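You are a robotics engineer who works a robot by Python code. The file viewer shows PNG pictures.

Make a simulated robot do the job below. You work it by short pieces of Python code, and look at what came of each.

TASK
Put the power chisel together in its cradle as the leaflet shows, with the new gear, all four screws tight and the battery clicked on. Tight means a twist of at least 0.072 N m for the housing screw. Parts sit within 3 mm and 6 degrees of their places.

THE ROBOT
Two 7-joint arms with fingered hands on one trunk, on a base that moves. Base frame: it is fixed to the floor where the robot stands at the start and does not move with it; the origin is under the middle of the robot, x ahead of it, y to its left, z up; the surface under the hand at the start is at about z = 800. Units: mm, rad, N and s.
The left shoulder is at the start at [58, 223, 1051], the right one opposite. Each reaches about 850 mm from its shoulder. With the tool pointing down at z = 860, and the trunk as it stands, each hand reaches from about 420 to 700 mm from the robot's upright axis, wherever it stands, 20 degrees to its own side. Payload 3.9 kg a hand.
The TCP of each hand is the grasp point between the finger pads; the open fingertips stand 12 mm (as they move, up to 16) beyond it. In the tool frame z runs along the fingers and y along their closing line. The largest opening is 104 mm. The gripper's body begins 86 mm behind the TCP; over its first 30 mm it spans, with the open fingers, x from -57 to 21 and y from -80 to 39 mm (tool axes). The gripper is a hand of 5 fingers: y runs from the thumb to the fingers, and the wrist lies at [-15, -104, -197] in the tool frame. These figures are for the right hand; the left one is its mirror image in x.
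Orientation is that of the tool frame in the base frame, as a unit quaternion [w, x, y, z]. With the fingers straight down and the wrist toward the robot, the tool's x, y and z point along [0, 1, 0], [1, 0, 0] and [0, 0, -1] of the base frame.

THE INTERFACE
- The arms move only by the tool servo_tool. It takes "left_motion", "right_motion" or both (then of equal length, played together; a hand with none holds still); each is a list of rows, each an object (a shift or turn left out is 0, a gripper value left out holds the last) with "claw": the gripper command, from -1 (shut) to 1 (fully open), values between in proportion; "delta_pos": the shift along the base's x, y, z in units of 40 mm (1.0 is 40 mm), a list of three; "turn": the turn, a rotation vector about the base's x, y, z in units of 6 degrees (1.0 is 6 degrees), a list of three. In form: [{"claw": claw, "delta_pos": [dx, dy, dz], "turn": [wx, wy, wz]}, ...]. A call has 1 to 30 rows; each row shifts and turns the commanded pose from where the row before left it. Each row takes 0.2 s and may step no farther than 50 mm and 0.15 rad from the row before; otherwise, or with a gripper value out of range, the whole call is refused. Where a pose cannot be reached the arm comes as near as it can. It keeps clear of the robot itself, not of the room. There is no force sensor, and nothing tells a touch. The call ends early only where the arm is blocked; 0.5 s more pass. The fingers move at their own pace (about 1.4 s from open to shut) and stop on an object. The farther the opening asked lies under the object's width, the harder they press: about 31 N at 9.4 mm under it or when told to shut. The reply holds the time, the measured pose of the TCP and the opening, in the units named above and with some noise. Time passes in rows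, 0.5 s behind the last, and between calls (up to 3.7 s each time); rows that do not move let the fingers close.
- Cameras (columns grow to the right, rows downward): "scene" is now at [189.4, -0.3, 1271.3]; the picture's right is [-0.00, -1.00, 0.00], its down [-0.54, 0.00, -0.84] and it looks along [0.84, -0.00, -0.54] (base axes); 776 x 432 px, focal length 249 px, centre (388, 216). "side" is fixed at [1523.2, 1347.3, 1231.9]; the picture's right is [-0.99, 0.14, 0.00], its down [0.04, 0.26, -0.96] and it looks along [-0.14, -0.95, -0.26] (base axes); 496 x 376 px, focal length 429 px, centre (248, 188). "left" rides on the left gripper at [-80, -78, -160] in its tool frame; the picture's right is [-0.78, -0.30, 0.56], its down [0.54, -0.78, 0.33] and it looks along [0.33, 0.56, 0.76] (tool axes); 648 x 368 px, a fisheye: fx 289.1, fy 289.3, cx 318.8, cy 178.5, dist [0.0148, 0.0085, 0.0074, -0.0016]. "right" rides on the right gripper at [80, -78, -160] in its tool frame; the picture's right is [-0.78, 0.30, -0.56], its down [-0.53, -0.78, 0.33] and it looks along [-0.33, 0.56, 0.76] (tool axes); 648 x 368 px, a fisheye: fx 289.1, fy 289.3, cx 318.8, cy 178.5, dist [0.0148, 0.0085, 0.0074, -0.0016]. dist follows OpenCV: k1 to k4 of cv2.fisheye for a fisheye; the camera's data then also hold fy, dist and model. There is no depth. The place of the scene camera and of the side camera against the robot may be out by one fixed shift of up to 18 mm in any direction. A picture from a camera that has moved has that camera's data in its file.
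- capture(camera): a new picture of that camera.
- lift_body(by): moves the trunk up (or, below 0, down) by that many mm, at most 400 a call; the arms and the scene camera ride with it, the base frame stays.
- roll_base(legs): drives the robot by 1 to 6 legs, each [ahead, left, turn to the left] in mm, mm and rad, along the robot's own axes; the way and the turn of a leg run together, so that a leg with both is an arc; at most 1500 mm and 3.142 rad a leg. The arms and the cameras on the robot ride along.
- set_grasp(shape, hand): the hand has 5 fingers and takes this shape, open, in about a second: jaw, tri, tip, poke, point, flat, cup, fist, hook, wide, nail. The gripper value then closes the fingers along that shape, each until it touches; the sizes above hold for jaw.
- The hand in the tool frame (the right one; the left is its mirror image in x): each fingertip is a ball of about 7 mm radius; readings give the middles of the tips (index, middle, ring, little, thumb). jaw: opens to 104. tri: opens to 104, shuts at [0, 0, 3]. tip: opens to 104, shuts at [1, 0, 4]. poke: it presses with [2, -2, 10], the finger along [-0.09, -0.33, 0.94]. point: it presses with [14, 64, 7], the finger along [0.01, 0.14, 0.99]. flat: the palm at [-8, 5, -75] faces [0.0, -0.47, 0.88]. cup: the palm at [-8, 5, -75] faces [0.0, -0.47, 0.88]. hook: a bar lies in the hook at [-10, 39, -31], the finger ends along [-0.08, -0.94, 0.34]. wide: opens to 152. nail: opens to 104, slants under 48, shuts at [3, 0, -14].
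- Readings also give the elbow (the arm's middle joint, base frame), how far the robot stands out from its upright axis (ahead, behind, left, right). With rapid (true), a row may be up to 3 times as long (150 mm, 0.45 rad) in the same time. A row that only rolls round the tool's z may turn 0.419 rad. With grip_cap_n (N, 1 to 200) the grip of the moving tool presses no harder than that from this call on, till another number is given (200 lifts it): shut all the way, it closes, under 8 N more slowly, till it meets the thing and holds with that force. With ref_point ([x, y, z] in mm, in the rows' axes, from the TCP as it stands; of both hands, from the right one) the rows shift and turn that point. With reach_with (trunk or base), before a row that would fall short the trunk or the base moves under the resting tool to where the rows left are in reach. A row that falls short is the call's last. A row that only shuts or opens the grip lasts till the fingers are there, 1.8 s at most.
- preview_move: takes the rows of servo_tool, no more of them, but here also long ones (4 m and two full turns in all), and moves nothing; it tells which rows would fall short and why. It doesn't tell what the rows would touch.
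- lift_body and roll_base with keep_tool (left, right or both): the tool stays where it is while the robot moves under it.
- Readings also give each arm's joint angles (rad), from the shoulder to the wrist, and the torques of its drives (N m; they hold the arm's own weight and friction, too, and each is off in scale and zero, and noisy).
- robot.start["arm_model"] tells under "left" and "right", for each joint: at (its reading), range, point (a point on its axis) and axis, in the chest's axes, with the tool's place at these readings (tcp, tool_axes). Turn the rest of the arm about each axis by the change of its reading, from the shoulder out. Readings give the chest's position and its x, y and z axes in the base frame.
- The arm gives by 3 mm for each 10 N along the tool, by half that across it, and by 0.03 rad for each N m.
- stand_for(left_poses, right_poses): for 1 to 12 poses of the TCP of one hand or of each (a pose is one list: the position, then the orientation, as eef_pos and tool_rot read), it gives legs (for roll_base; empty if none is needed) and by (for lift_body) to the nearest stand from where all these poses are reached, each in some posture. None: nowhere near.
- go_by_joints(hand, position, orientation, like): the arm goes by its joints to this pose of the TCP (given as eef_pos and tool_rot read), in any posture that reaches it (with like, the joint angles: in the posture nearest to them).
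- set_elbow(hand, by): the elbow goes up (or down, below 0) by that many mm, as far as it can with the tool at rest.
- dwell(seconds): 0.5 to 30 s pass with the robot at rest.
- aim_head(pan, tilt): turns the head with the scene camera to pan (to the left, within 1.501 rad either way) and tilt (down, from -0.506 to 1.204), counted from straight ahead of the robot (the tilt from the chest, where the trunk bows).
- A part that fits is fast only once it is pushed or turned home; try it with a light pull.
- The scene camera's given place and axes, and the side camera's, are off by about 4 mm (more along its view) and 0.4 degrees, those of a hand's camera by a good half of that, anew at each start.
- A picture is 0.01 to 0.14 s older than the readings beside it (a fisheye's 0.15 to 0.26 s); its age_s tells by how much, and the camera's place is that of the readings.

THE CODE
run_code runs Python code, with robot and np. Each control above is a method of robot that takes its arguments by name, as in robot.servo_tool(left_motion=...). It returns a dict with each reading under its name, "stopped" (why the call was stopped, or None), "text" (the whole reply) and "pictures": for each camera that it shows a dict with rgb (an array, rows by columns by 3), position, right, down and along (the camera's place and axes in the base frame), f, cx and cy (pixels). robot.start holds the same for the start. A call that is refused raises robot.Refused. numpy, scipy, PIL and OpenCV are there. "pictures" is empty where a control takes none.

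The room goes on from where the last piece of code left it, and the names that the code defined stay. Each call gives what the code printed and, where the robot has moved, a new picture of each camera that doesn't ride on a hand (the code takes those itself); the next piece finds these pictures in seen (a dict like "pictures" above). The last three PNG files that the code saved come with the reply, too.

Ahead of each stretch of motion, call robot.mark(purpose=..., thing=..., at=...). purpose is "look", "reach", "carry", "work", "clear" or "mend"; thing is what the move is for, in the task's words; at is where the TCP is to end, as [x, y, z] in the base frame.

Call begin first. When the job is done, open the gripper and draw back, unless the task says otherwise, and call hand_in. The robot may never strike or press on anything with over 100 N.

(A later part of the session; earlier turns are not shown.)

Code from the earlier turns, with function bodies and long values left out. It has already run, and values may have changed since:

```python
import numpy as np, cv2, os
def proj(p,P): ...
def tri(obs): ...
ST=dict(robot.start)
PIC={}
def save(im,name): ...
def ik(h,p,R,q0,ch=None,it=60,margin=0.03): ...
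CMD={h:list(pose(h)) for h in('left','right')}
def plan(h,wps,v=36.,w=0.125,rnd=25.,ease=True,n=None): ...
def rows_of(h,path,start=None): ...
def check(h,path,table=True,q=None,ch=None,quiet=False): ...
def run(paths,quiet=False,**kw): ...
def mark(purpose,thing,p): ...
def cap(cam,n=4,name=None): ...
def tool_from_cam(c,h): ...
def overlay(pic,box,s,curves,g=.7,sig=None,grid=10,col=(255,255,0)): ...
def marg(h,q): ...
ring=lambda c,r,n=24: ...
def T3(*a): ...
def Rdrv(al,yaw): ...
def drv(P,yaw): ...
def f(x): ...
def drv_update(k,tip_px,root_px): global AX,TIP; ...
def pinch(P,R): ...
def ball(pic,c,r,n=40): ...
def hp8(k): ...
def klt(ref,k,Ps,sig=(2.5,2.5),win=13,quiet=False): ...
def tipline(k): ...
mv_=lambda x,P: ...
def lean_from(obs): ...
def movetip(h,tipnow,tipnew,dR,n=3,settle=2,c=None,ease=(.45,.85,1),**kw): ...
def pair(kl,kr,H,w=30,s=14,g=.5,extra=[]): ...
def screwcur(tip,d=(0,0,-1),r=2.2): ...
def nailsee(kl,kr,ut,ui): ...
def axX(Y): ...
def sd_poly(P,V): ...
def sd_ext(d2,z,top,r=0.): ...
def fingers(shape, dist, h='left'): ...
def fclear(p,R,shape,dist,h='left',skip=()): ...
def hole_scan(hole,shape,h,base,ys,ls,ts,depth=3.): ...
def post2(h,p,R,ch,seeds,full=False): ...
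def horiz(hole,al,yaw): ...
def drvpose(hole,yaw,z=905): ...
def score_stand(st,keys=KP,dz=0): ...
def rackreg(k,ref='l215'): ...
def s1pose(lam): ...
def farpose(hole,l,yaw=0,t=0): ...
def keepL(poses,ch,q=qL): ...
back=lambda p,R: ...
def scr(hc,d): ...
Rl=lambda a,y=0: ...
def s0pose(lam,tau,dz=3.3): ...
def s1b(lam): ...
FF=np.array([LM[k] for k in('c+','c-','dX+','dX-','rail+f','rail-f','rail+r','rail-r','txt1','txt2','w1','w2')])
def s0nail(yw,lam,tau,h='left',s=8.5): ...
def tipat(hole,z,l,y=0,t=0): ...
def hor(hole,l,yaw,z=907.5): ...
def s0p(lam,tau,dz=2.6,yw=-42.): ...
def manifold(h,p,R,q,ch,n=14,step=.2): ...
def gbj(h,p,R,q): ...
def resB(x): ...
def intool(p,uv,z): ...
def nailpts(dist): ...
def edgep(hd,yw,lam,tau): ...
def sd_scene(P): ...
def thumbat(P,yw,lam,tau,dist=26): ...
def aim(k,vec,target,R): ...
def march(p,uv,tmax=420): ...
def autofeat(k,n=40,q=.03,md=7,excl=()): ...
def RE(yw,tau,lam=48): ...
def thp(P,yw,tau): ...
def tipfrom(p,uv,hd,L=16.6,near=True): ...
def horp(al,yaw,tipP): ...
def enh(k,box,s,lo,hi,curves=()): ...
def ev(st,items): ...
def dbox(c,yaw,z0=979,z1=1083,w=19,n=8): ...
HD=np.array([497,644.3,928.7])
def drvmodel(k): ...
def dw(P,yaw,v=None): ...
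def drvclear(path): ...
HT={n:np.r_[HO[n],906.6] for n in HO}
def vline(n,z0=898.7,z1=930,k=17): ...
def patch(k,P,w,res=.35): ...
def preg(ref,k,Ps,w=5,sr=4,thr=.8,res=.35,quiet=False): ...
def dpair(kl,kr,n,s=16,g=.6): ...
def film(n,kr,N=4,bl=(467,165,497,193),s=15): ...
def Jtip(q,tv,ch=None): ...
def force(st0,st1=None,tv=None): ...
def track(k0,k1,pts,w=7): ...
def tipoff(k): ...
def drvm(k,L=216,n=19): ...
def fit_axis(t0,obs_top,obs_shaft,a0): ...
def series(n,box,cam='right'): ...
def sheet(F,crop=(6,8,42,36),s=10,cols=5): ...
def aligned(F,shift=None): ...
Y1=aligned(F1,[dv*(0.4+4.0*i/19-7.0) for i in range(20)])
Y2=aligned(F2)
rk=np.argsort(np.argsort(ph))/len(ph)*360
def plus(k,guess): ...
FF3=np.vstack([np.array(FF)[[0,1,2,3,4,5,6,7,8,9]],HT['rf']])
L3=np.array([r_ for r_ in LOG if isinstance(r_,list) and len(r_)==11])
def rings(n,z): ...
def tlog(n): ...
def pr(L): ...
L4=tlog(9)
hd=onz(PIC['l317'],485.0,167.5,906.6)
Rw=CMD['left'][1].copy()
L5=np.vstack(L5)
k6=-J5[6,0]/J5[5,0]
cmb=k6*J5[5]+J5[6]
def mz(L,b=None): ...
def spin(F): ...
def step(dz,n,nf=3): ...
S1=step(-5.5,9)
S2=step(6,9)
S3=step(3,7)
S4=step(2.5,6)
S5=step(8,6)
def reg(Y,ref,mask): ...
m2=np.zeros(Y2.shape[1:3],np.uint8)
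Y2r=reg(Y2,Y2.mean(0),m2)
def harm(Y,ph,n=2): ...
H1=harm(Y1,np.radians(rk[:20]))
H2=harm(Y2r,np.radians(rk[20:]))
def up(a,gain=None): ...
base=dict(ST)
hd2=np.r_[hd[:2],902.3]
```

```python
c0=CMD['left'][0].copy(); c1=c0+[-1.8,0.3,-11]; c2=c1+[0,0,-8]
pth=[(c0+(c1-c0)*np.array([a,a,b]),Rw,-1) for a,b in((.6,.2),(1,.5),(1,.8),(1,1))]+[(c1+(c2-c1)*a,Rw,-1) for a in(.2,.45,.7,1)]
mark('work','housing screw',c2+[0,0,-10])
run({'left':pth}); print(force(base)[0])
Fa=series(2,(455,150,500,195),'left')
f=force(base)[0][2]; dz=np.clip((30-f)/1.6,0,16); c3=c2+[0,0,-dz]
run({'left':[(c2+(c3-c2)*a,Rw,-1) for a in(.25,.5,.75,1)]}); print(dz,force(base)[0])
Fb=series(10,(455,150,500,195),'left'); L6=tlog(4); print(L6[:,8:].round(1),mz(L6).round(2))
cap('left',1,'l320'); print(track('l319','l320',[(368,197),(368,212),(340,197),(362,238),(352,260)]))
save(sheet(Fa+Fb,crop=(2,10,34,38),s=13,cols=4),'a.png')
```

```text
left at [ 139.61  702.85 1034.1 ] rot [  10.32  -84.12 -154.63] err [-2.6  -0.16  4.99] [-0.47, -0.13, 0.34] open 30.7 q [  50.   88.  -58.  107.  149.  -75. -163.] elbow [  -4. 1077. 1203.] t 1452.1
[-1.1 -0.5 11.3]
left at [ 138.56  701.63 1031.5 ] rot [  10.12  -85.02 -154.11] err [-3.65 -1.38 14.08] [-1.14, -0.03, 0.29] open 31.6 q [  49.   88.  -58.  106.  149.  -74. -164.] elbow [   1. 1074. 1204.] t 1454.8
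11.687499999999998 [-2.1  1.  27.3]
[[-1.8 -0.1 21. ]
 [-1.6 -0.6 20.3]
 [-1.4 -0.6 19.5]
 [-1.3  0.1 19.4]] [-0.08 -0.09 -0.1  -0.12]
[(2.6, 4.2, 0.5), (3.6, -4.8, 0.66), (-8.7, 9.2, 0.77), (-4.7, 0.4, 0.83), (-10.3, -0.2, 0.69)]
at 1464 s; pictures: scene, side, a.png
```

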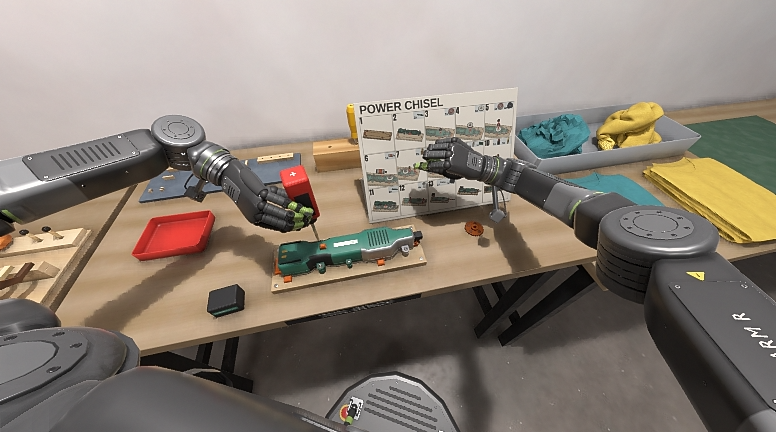

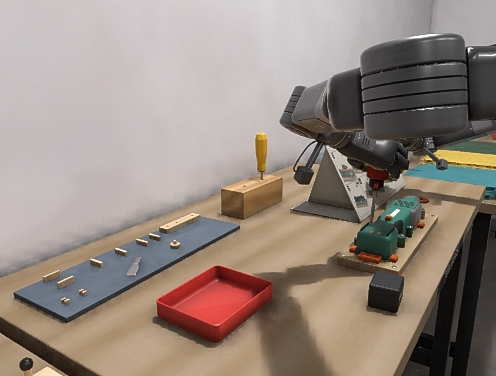

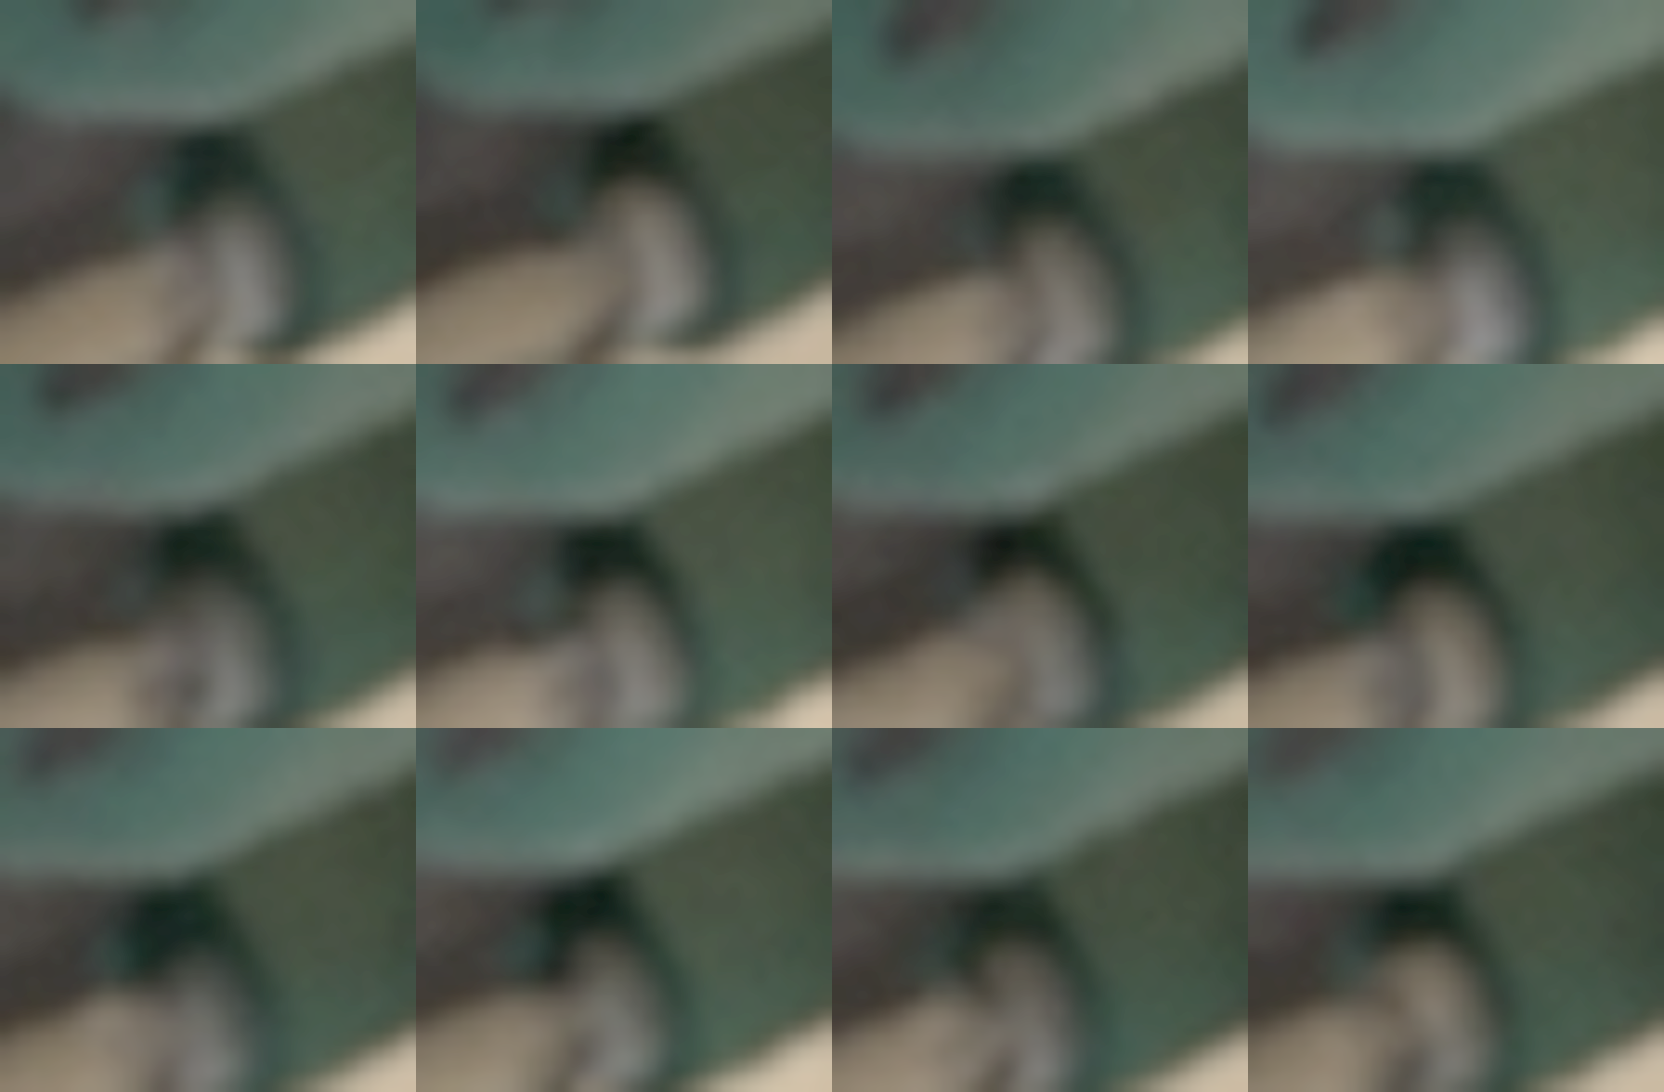

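```python
c0=CMD['left'][0].copy(); c1=c0+[0,0,30]
mark('clear','housing screw',c1)
run({'left':[(c0+(c1-c0)*a,Rw,-1) for a in(.2,.45,.7,.9,1,1)]})
cap('left',4,'l321'); klt('l319','l321',FF3); cap('scene',4,'s34')
print(ST['left_fingertips'],force(base)[0])
save(np.vstack([overlay(PIC[k],(280,150,510,280),7,[drvmodel(k)],g=.6) for k in('l320','l321')]),'a.png')
```

```text
left at [ 142.53  701.71 1048.8 ] rot [   9.98  -83.63 -155.03] err [ 0.32 -1.3   1.38] [-0.06, 0.05, 0.16] open 32.4 q [  51.   88.  -56.  107.  149.  -76. -160.] elbow [   1. 1074. 1204.] t 1466.4
klt l321 11 of 11 med 0.12 [-0.4  0.1  0.7  0.2  0.8  1.9] sd [0.51 0.36 0.58]
[[-6.4, 27.5, 4.0], [11.9, 25.1, 3.9], [26.8, 24.2, 0.6], [42.8, 40.7, -12.1], [0.3, -25.2, 1.7]] [-0.1  0.5  0.3]
at 1471 s; pictures: scene, side, a.png
```

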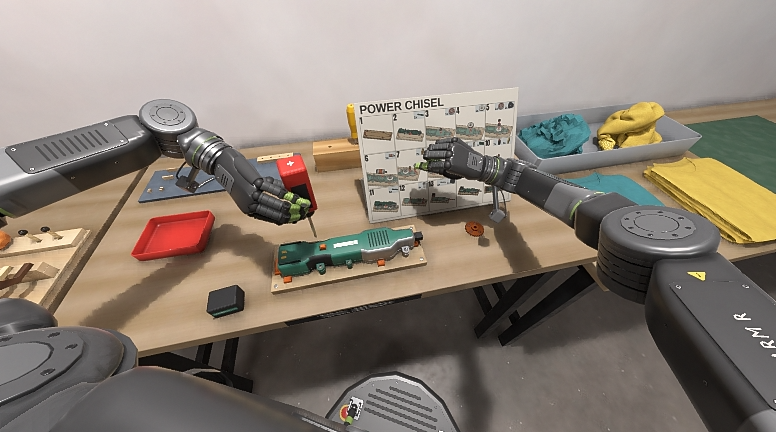

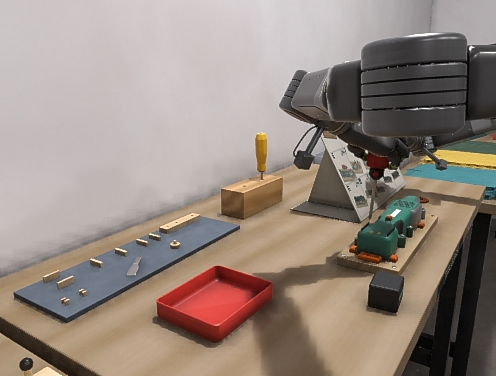

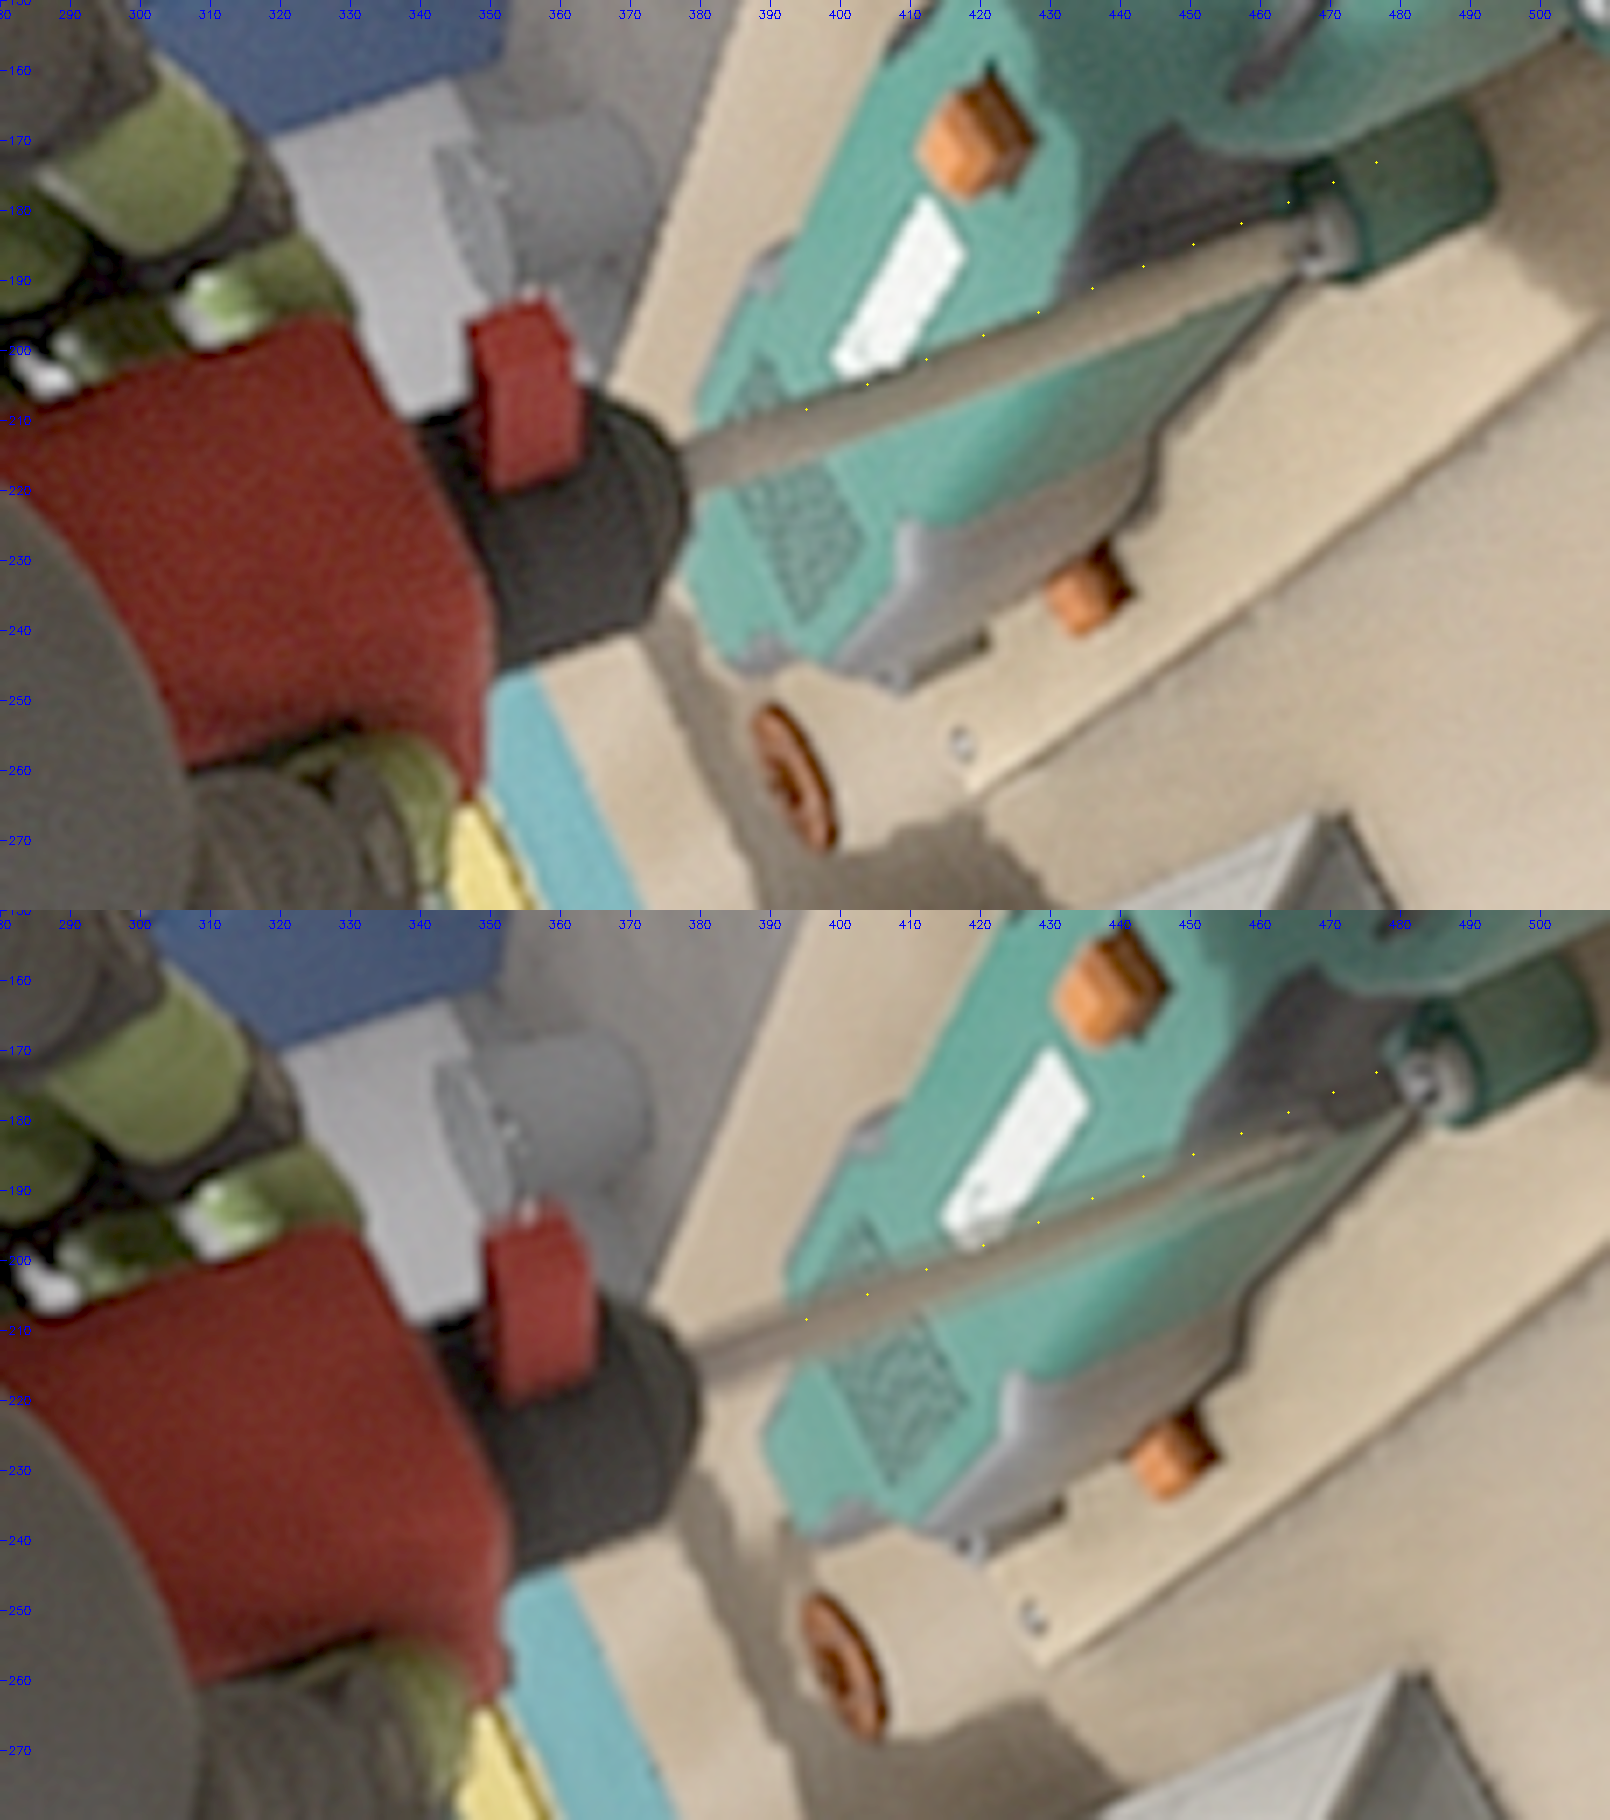

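```python
def nullc(q,tv):
    J=Jtip(np.array(q),tv)[4:]; u,s,vt=np.linalg.svd(J[:,:3]); n=u[:,2]/u[2,2]; return n,n@J[:,5],s
for nm,un,ld,tv in(('ff',['l303','l304','l307'],[('run',[0.29,.15,.07]),('run',[.11,.07,.08]),('seat',[-.09,.06,.05]),('17N',PIC['l305']['st']['left_joint torques'][4:])],np.array([-115,5,86.])),
                   ('fn',['l309','l310'],[],np.array([-113.4,7.7,84.5])),
                   ('rn',['l311','l314'],[('rim',PIC['l312']['st']['left_joint torques'][4:]),('slow',PIC['l315']['st']['left_joint torques'][4:]),('13N',L3[0,5:8]),('seat',L3[4:,5:8].mean(0)),('16N',L4[:,5:8].mean(0))],np.array([-113,6,82.])),
                   ('rf',['l317','l318','l319','l321'],[('first',L5[0,5:8]),('seat',L5[2:,5:8].mean(0)),('15N',S1[0][:,5:8].mean(0)),('off',S2[0][:,5:8].mean(0)),('off',S5[0][:,5:8].mean(0))],np.array([-111,5,81.]))):
    n,g,s=nullc(PIC[un[1]]['st']['left_joint angles'],tv)
    print(nm,np.round(n,3).tolist(),round(g,2),'unloaded',[round(-n@PIC[k]['st']['left_joint torques'][4:]/g,3) for k in un],[(a,round(-n@np.array(b)/g,3)) for a,b in ld])
YT=np.array([496,559,1035.]); c=[]
for k,p in PIC.items():
    if k[0] in 'lr' and k[1:].isdigit():
        v=p['position']-YT; d=np.linalg.norm(v); u=proj(p,YT[None])[0]
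        if d<420 and v[2]>40 and (-v/d)@p['along']>.45 and 15<u[0]<630 and 15<u[1]<353: c.append((v[2]/d**2*1000,k,u))
c.sort(key=lambda t:-t[0]); print([(k,round(a,1)) for a,k,u in c[:10]])
ims=[cv2.resize(overlay(PIC[k],(int(u[0])-15,int(u[1])-15,int(u[0])+15,int(u[1])+15),12,[],g=.9),(360,360)) for a,k,u in c[:10]]
if ims:
    while len(ims)<10: ims.append(ims[0]*0)
    save(np.vstack([np.hstack(ims[:5]),np.hstack(ims[5:])]),'a.png')
```

```text
ff [-0.243, 0.433, 1.0] 0.87 unloaded [np.float64(-0.112), np.float64(-0.057), np.float64(-0.083)] [('run', np.float64(-0.074)), ('run', np.float64(-0.096)), ('seat', np.float64(-0.112)), ('17N', np.float64(-0.051))]
fn [-0.278, 0.382, 1.0] 0.82 unloaded [np.float64(-0.107), np.float64(-0.066)] []
rn [0.158, 0.551, 1.0] 1.0 unloaded [np.float64(-0.064), np.float64(-0.125)] [('rim', np.float64(-0.232)), ('slow', np.float64(-0.147)), ('13N', np.float64(-0.22)), ('seat', np.float64(-0.177)), ('16N', np.float64(-0.181))]
rf [0.121, 0.521, 1.0] 0.94 unloaded [np.float64(-0.182), np.float64(-0.146), np.float64(-0.179), np.float64(-0.194)] [('first', np.float64(-0.26)), ('seat', np.float64(-0.073)), ('15N', np.float64(-0.077)), ('off', np.float64(-0.143)), ('off', np.float64(-0.166))]
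[('l173', np.float64(1.2)), ('l302', np.float64(1.2)), ('l166', np.float64(1.2)), ('l170', np.float64(0.4)), ('l172', np.float64(0.4)), ('l46', np.float64(0.4)), ('l49', np.float64(0.4)), ('l57', np.float64(0.4)), ('l47', np.float64(0.4)), ('l48', np.float64(0.4))]
at 1471 s; pictures: a.png
```

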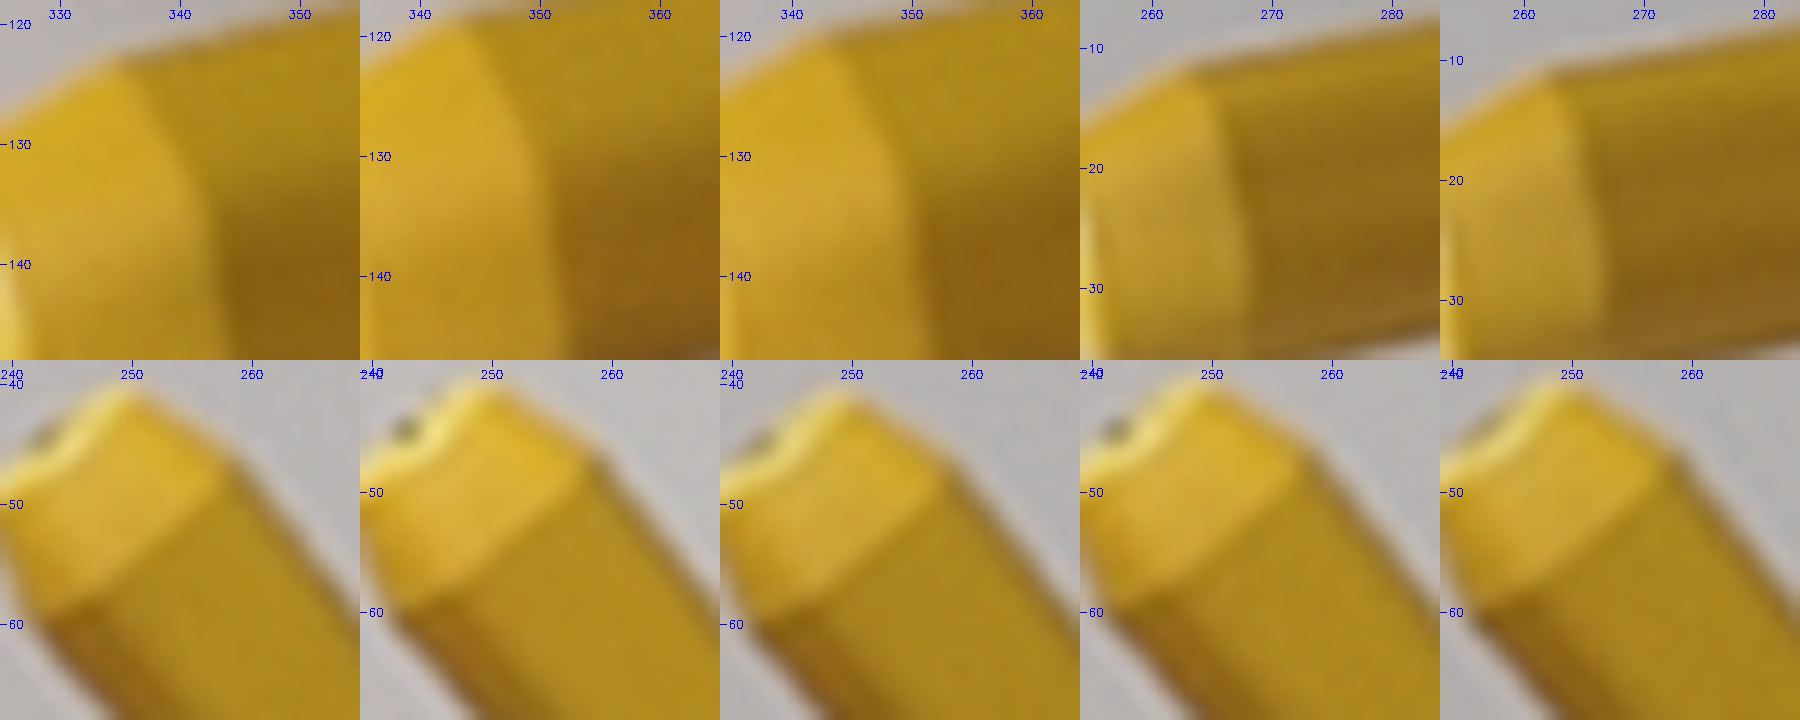

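```python
YT=np.array([496,559,1046.]); ims=[]; ks=[]
for k in ['s%d'%i for i in range(0,35)]:
    if k in PIC:
        p=PIC[k]; u=proj(p,YT[None])[0]; d=np.linalg.norm(p['position']-YT)
        if 15<u[0]<760 and 15<u[1]<415:
            a=p['rgb'][int(u[1])-8:int(u[1])+9,int(u[0])-8:int(u[0])+9].astype(float)
            if ((a[...,0]>150)&(a[...,2]<100)&(a[...,1]>110)).mean()>.2: ks.append((round(d),k,u,round(p['position'][2])))
ks.sort(key=lambda t:t[0]); print([(a,b,d) for a,b,c,d in ks])
for d,k,u,_ in ks[:10]:
    a=PIC[k]['rgb'][int(u[1])-9:int(u[1])+9,int(u[0])-9:int(u[0])+9].clip(0,255).astype(np.uint8); ims.append(cv2.resize(a,(360,360),interpolation=cv2.INTER_CUBIC))
while len(ims)<10: ims.append(ims[0]*0)
save(np.vstack([np.hstack(ims[:5]),np.hstack(ims[5:])]),'a.png')
ims=[]
for k in('l302','l166','l173','l299','l300'):
    u=proj(PIC[k],YT[None])[0]; ims.append(cv2.resize(overlay(PIC[k],(int(u[0])-20,int(u[1])-20,int(u[0])+20,int(u[1])+20),9,[],g=1.),(360,360)))
save(np.hstack(ims),'b.png')
```

```text
[(741, 's23', 1392), (745, 's21', 1399), (746, 's22', 1401), (776, 's6', 1393), (776, 's9', 1392), (777, 's7', 1393), (777, 's8', 1393), (778, 's10', 1394), (789, 's27', 1395), (789, 's28', 1394), (789, 's33', 1394), (789, 's34', 1394), (791, 's29', 1396), (791, 's31', 1396), (791, 's32', 1394), (792, 's30', 1398), (815, 's16', 1395), (815, 's17', 1395), (815, 's18', 1394), (816, 's20', 1393), (817, 's14', 1397), (817, 's15', 1399), (820, 's19', 1399)]
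at 1471 s; pictures: a.png, b.png
```

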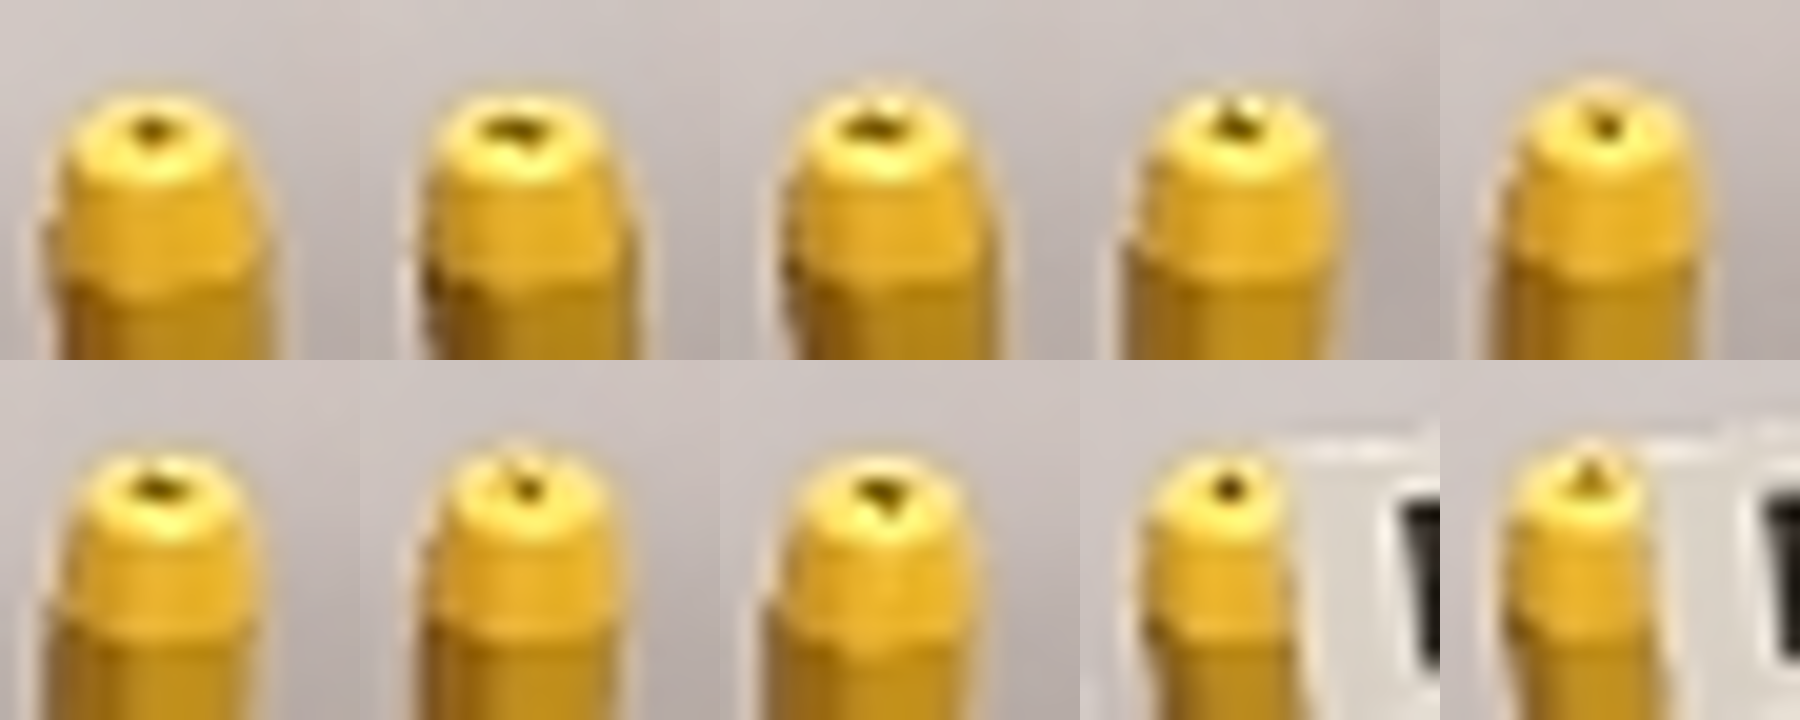

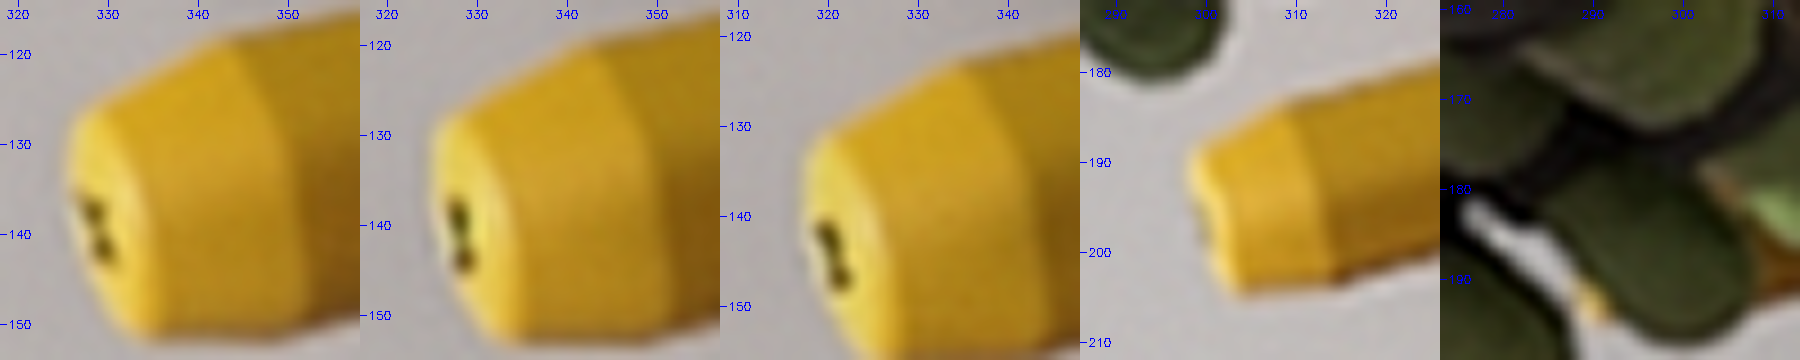

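```python
Yb=aligned(Fb); mb=np.zeros(Yb.shape[1:3],np.uint8); mb[8:42,18:44]=1; mb[8:20,2:20]=1
Yb=reg(Yb,Yb[4],mb); Yb=reg(Yb,Yb.mean(0),mb)
B=Yb[:,29:41,8:20].reshape(len(Yb),-1).astype(float); t=np.arange(len(B)); A=np.c_[np.ones(len(B)),t]; B=B-A@np.linalg.lstsq(A,B,rcond=None)[0]
for w in range(20,181,10):
    A2=np.c_[A,np.cos(np.radians(w*t)),np.sin(np.radians(w*t))]; r_=B-A2@np.linalg.lstsq(A2,B,rcond=None)[0]; print(w,round(1-(r_**2).sum()/(B**2).sum(),2),end=' | ')
save(np.vstack([np.hstack([cv2.resize(np.clip((y[24:44,4:26]-40)*2.2,0,255).astype(np.uint8),None,fx=16,fy=16,interpolation=cv2.INTER_CUBIC) for y in Yb[i:i+5]]) for i in(0,5)]),'a.png')
```

```text
20 0.24 | 30 0.24 | 40 0.23 | 50 0.25 | 60 0.34 | 70 0.42 | 80 0.37 | 90 0.29 | 100 0.16 | 110 0.09 | 120 0.11 | 130 0.17 | 140 0.21 | 150 0.24 | 160 0.3 | 170 0.3 | 180 0.18 |
at 1471 s; pictures: a.png
```

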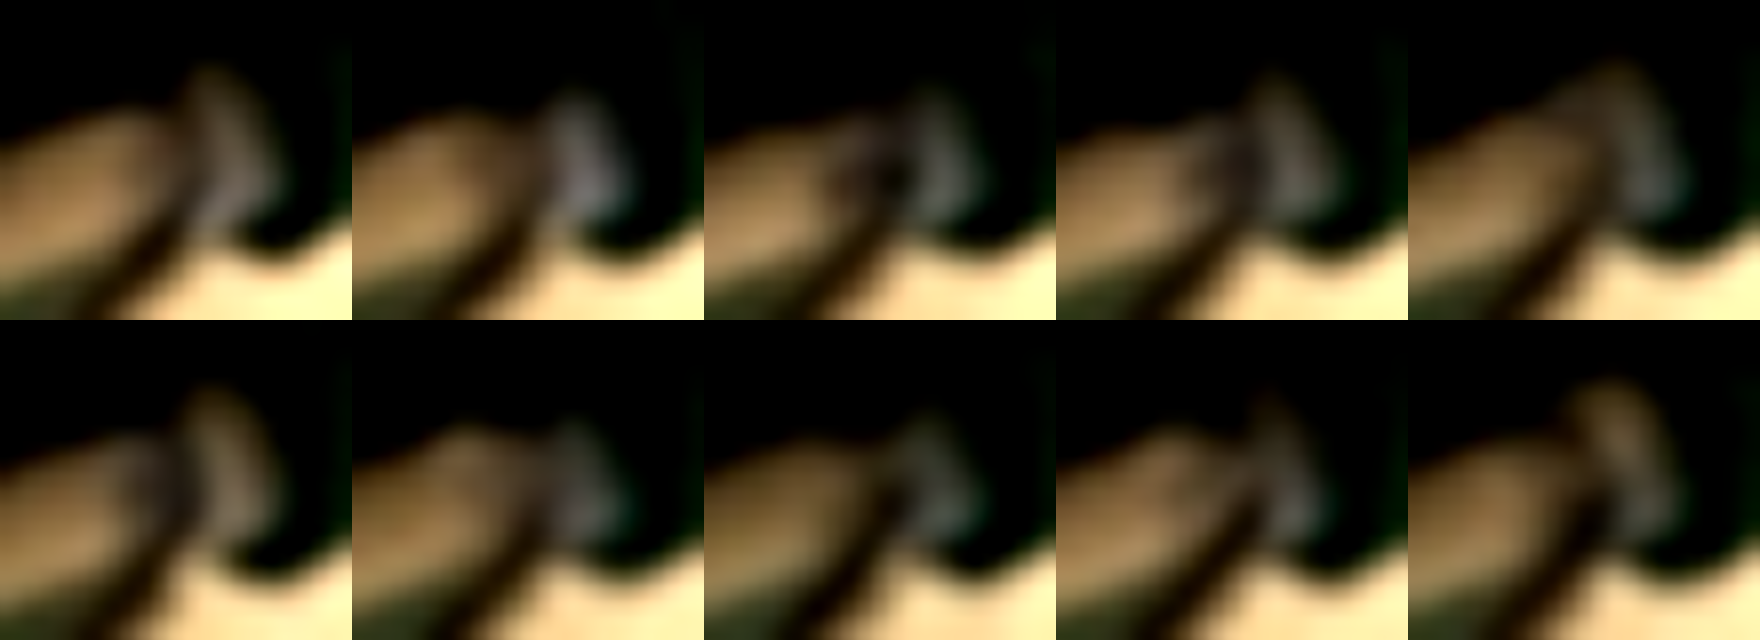

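```python
u=proj(PIC['s34'],HT['rf'][None])[0]
A=overlay(PIC['s34'],(275,150,345,255),9,[np.array(FF),drvm('l321')],g=.7)
B=enh('l321',(445,165,490,200),14,20,170); C=enh('l321',(365,197,410,230),14,20,200)
BC=np.vstack([B,C]); BC=cv2.resize(BC,(BC.shape[1],A.shape[0]))
save(np.hstack([A,BC]),'a.png'); print(plus('s34',(291,163)))
```

```text
(np.float64(290.3619260204082), np.float64(163.48086734693877))
at 1471 s; pictures: a.png
```

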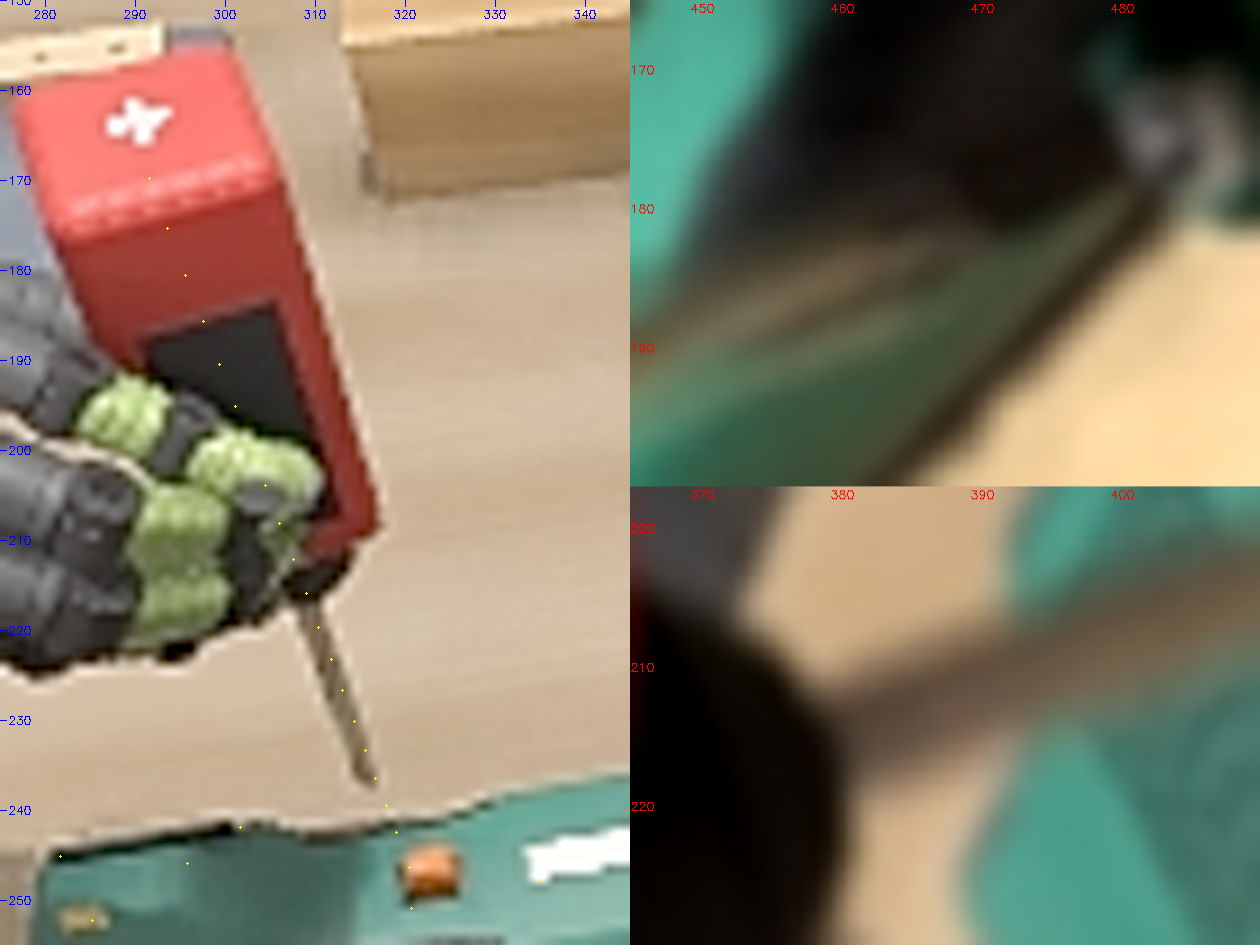

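```python
T=tri([(PIC['l321'],470.3,182.2),(PIC['s34'],317.2,237.8)]); print(T,drvmodel('l321')[0])
a=fit_axis(T[0],[('s34',291.2,163.5)],[('l321',381,215.2)],[0.01,0.01]); print(a)
pt,Rt=tool_from_cam(PIC['l321'],'left'); AX=Rt.T@a; TIP=Rt.T@(T[0]-pt); print(TIP,AX,tipoff('l321'))
# yaw of the body in the hand: return so that its faces stand as before
wps=[dw([150,694,952],-84,16),dw([300,690,968],-45),dw([440,665,966],-6),dw([497,644.3,955],0,20),dw([497,644.3,938],0,10)]
path=plan('left',wps,v=38); q=check('left',path); print(drvclear(path))
qq=np.array(ST['left_joint angles'])
for i,(pp,RR,c) in enumerate(path):
    qq,e1,e2=ik('left',pp,RR,qq)
    if i%3==0 or i==len(path)-1: print(i,(pp+RR@TIP).round(),np.degrees(qq).round(),round(marg('left',qq)),round(e1,1))
print(robot.preview_move(left_motion=rows_of('left',path))['text'][:60])
```

```text
(array([148.74, 694.74, 921.88]), [array([ 0. , -0.1]), array([ 0., -0.])]) [143.69 693.31 909.51]
axis [-0.05 -0.02] res [-0.   1.5  0.4]
[-0.05 -0.02  1.  ]
[-102.83    2.81   75.09] [ 0.85 -0.02 -0.53] [-0.33 -2.33  1.49]
left 20 rows; ik err 0.0 q [ 72.  57. -66.  77.  70. -32. -61.] {'leaf': (56.0, 3, 15), 'tools': (-8.0, 4, 17)}
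{'block': (11.0, 0, 19), 'tools': (-27.0, 5, 17), 'cradle': (32.0, 0, 0), 'works': (-2.0, 0, 0), 'btn': (25.0, 1, 0)}
0 [149. 697. 926.] [  52.   87.  -55.  106.  149.  -77. -159.] 13 0.0
3 [179. 693. 955.] [  54.   86.  -53.  102.  151.  -76. -152.] 13 0.0
6 [259. 691. 964.] [  56.   85.  -53.   99.  146.  -61. -141.] 18 0.0
9 [336. 683. 967.] [  59.   81.  -54.   98.  130.  -45. -120.] 34 0.0
12 [410. 670. 966.] [ 68.  73. -61.  95.  96. -34. -83.] 49 0.0
15 [471. 654. 960.] [ 73.  62. -65.  84.  74. -34. -62.] 60 0.0
18 [497. 644. 941.] [ 72.  57. -66.  77.  70. -32. -61.] 67 0.0
19 [497. 644. 938.] [ 72.  57. -66.  77.  70. -32. -61.] 67 0.0
every row is in reach
left fingertips at the last pose, as n
at 1473 s; pictures: scene, side
```

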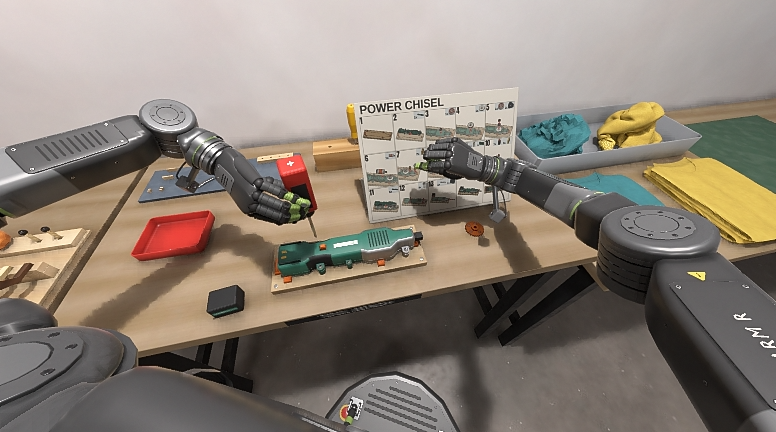

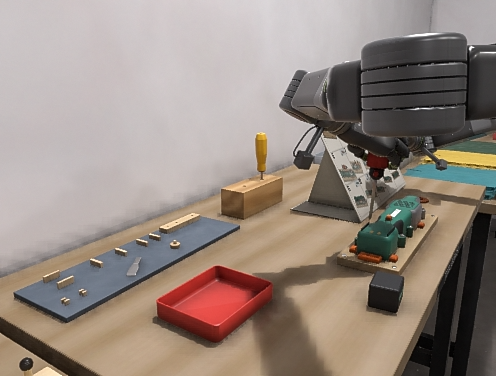

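```python
mark('mend','powered screwdriver',path[-1][0])
run({'left':path+[path[-1]]*3})
cap('left',4,'l322'); cap('side',5,'d40'); print(drvmodel('l322')[0])
u=proj(PIC['d40'],HD[None])[0]
A=overlay(PIC['l322'],(440,150,510,210),13,[drvmodel('l322'),np.linspace(HD,HD+[0,0,20],11),ring(HD,5,20)],g=.8)
B=overlay(PIC['d40'],(int(u[0])-20,int(u[1])-40,int(u[0])+20,int(u[1])+20),13,[drvmodel('l322'),HD[None]],g=.8)
save(np.hstack([A,B]),'a.png')
```

```text
left at [ 486.98  644.47 1065.5 ] rot [ 45.56 -44.35 -82.18] err [-1.5  -0.58  0.43] [-0.02, 0.08, -0.13] open 32.3 q [ 72.  58. -66.  79.  70. -32. -60.] elbow [ 104.  949. 1163.] t 1479.6
[495.97 642.35 939.  ]
at 1485 s; pictures: scene, side, a.png
```

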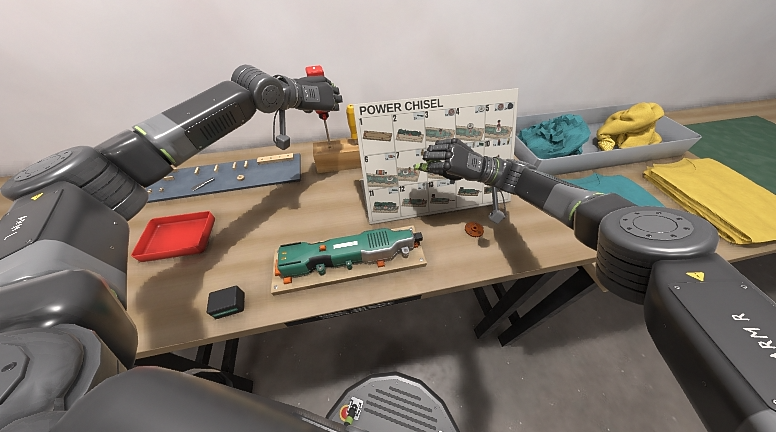

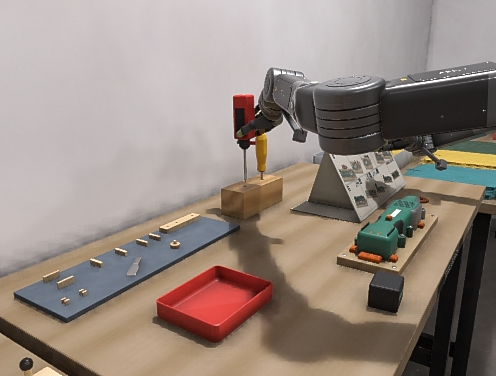

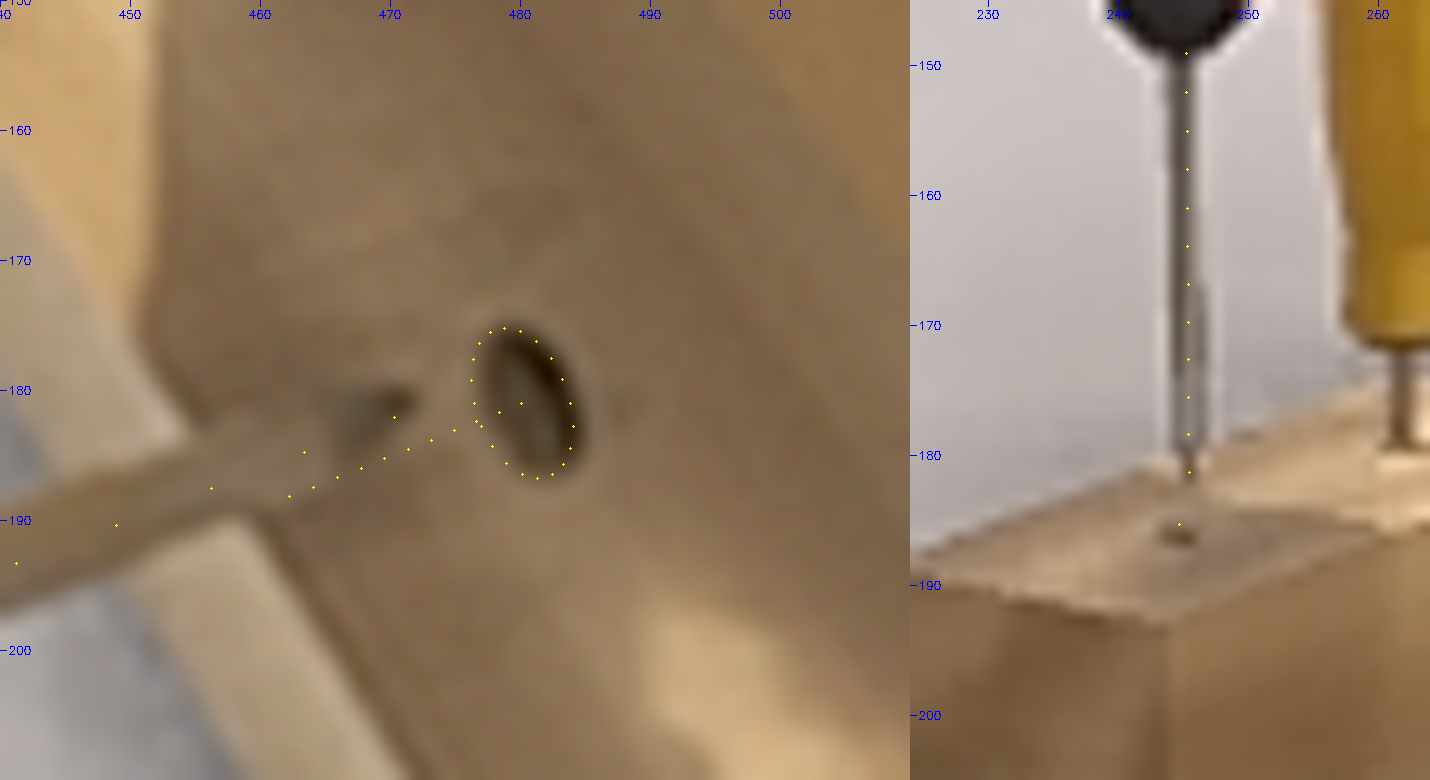

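```python
Rw=CMD['left'][1].copy(); c0=CMD['left'][0].copy(); c1=c0+[2.2,2.7,-5]; c2=c1+[0,0,-66]
pth=[(c0+(c1-c0)*np.array([a,a,b]),Rw,-1) for a,b in((.6,.2),(1,.6),(1,1))]+[(c1+[0,0,-z],Rw,-1) for z in(5,12,22,34,46,56,62,66,66)]
mark('mend','powered screwdriver',c2)
base=dict(ST)
run({'left':pth}); print(force(base)[0])
cap('left',2,'l323')
save(np.hstack([overlay(PIC['l301'],(280,150,460,300),5,[HD[None]],g=.8,grid=20),overlay(PIC['l323'],(280,150,460,300),5,[HD[None]],g=.8,grid=20)]),'a.png')
```

```text
left at [488.87 646.86 994.4 ] rot [ 45.5  -44.47 -82.17] err [-1.81 -0.9   0.33] [-0.11, 0.04, -0.18] open 32.2 q [ 66.  57. -69.  75.  69. -22. -61.] elbow [ 102.  950. 1141.] t 1488.0
[ 0.1 -1.5 -0.2]
at 1489 s; pictures: scene, side, a.png
```

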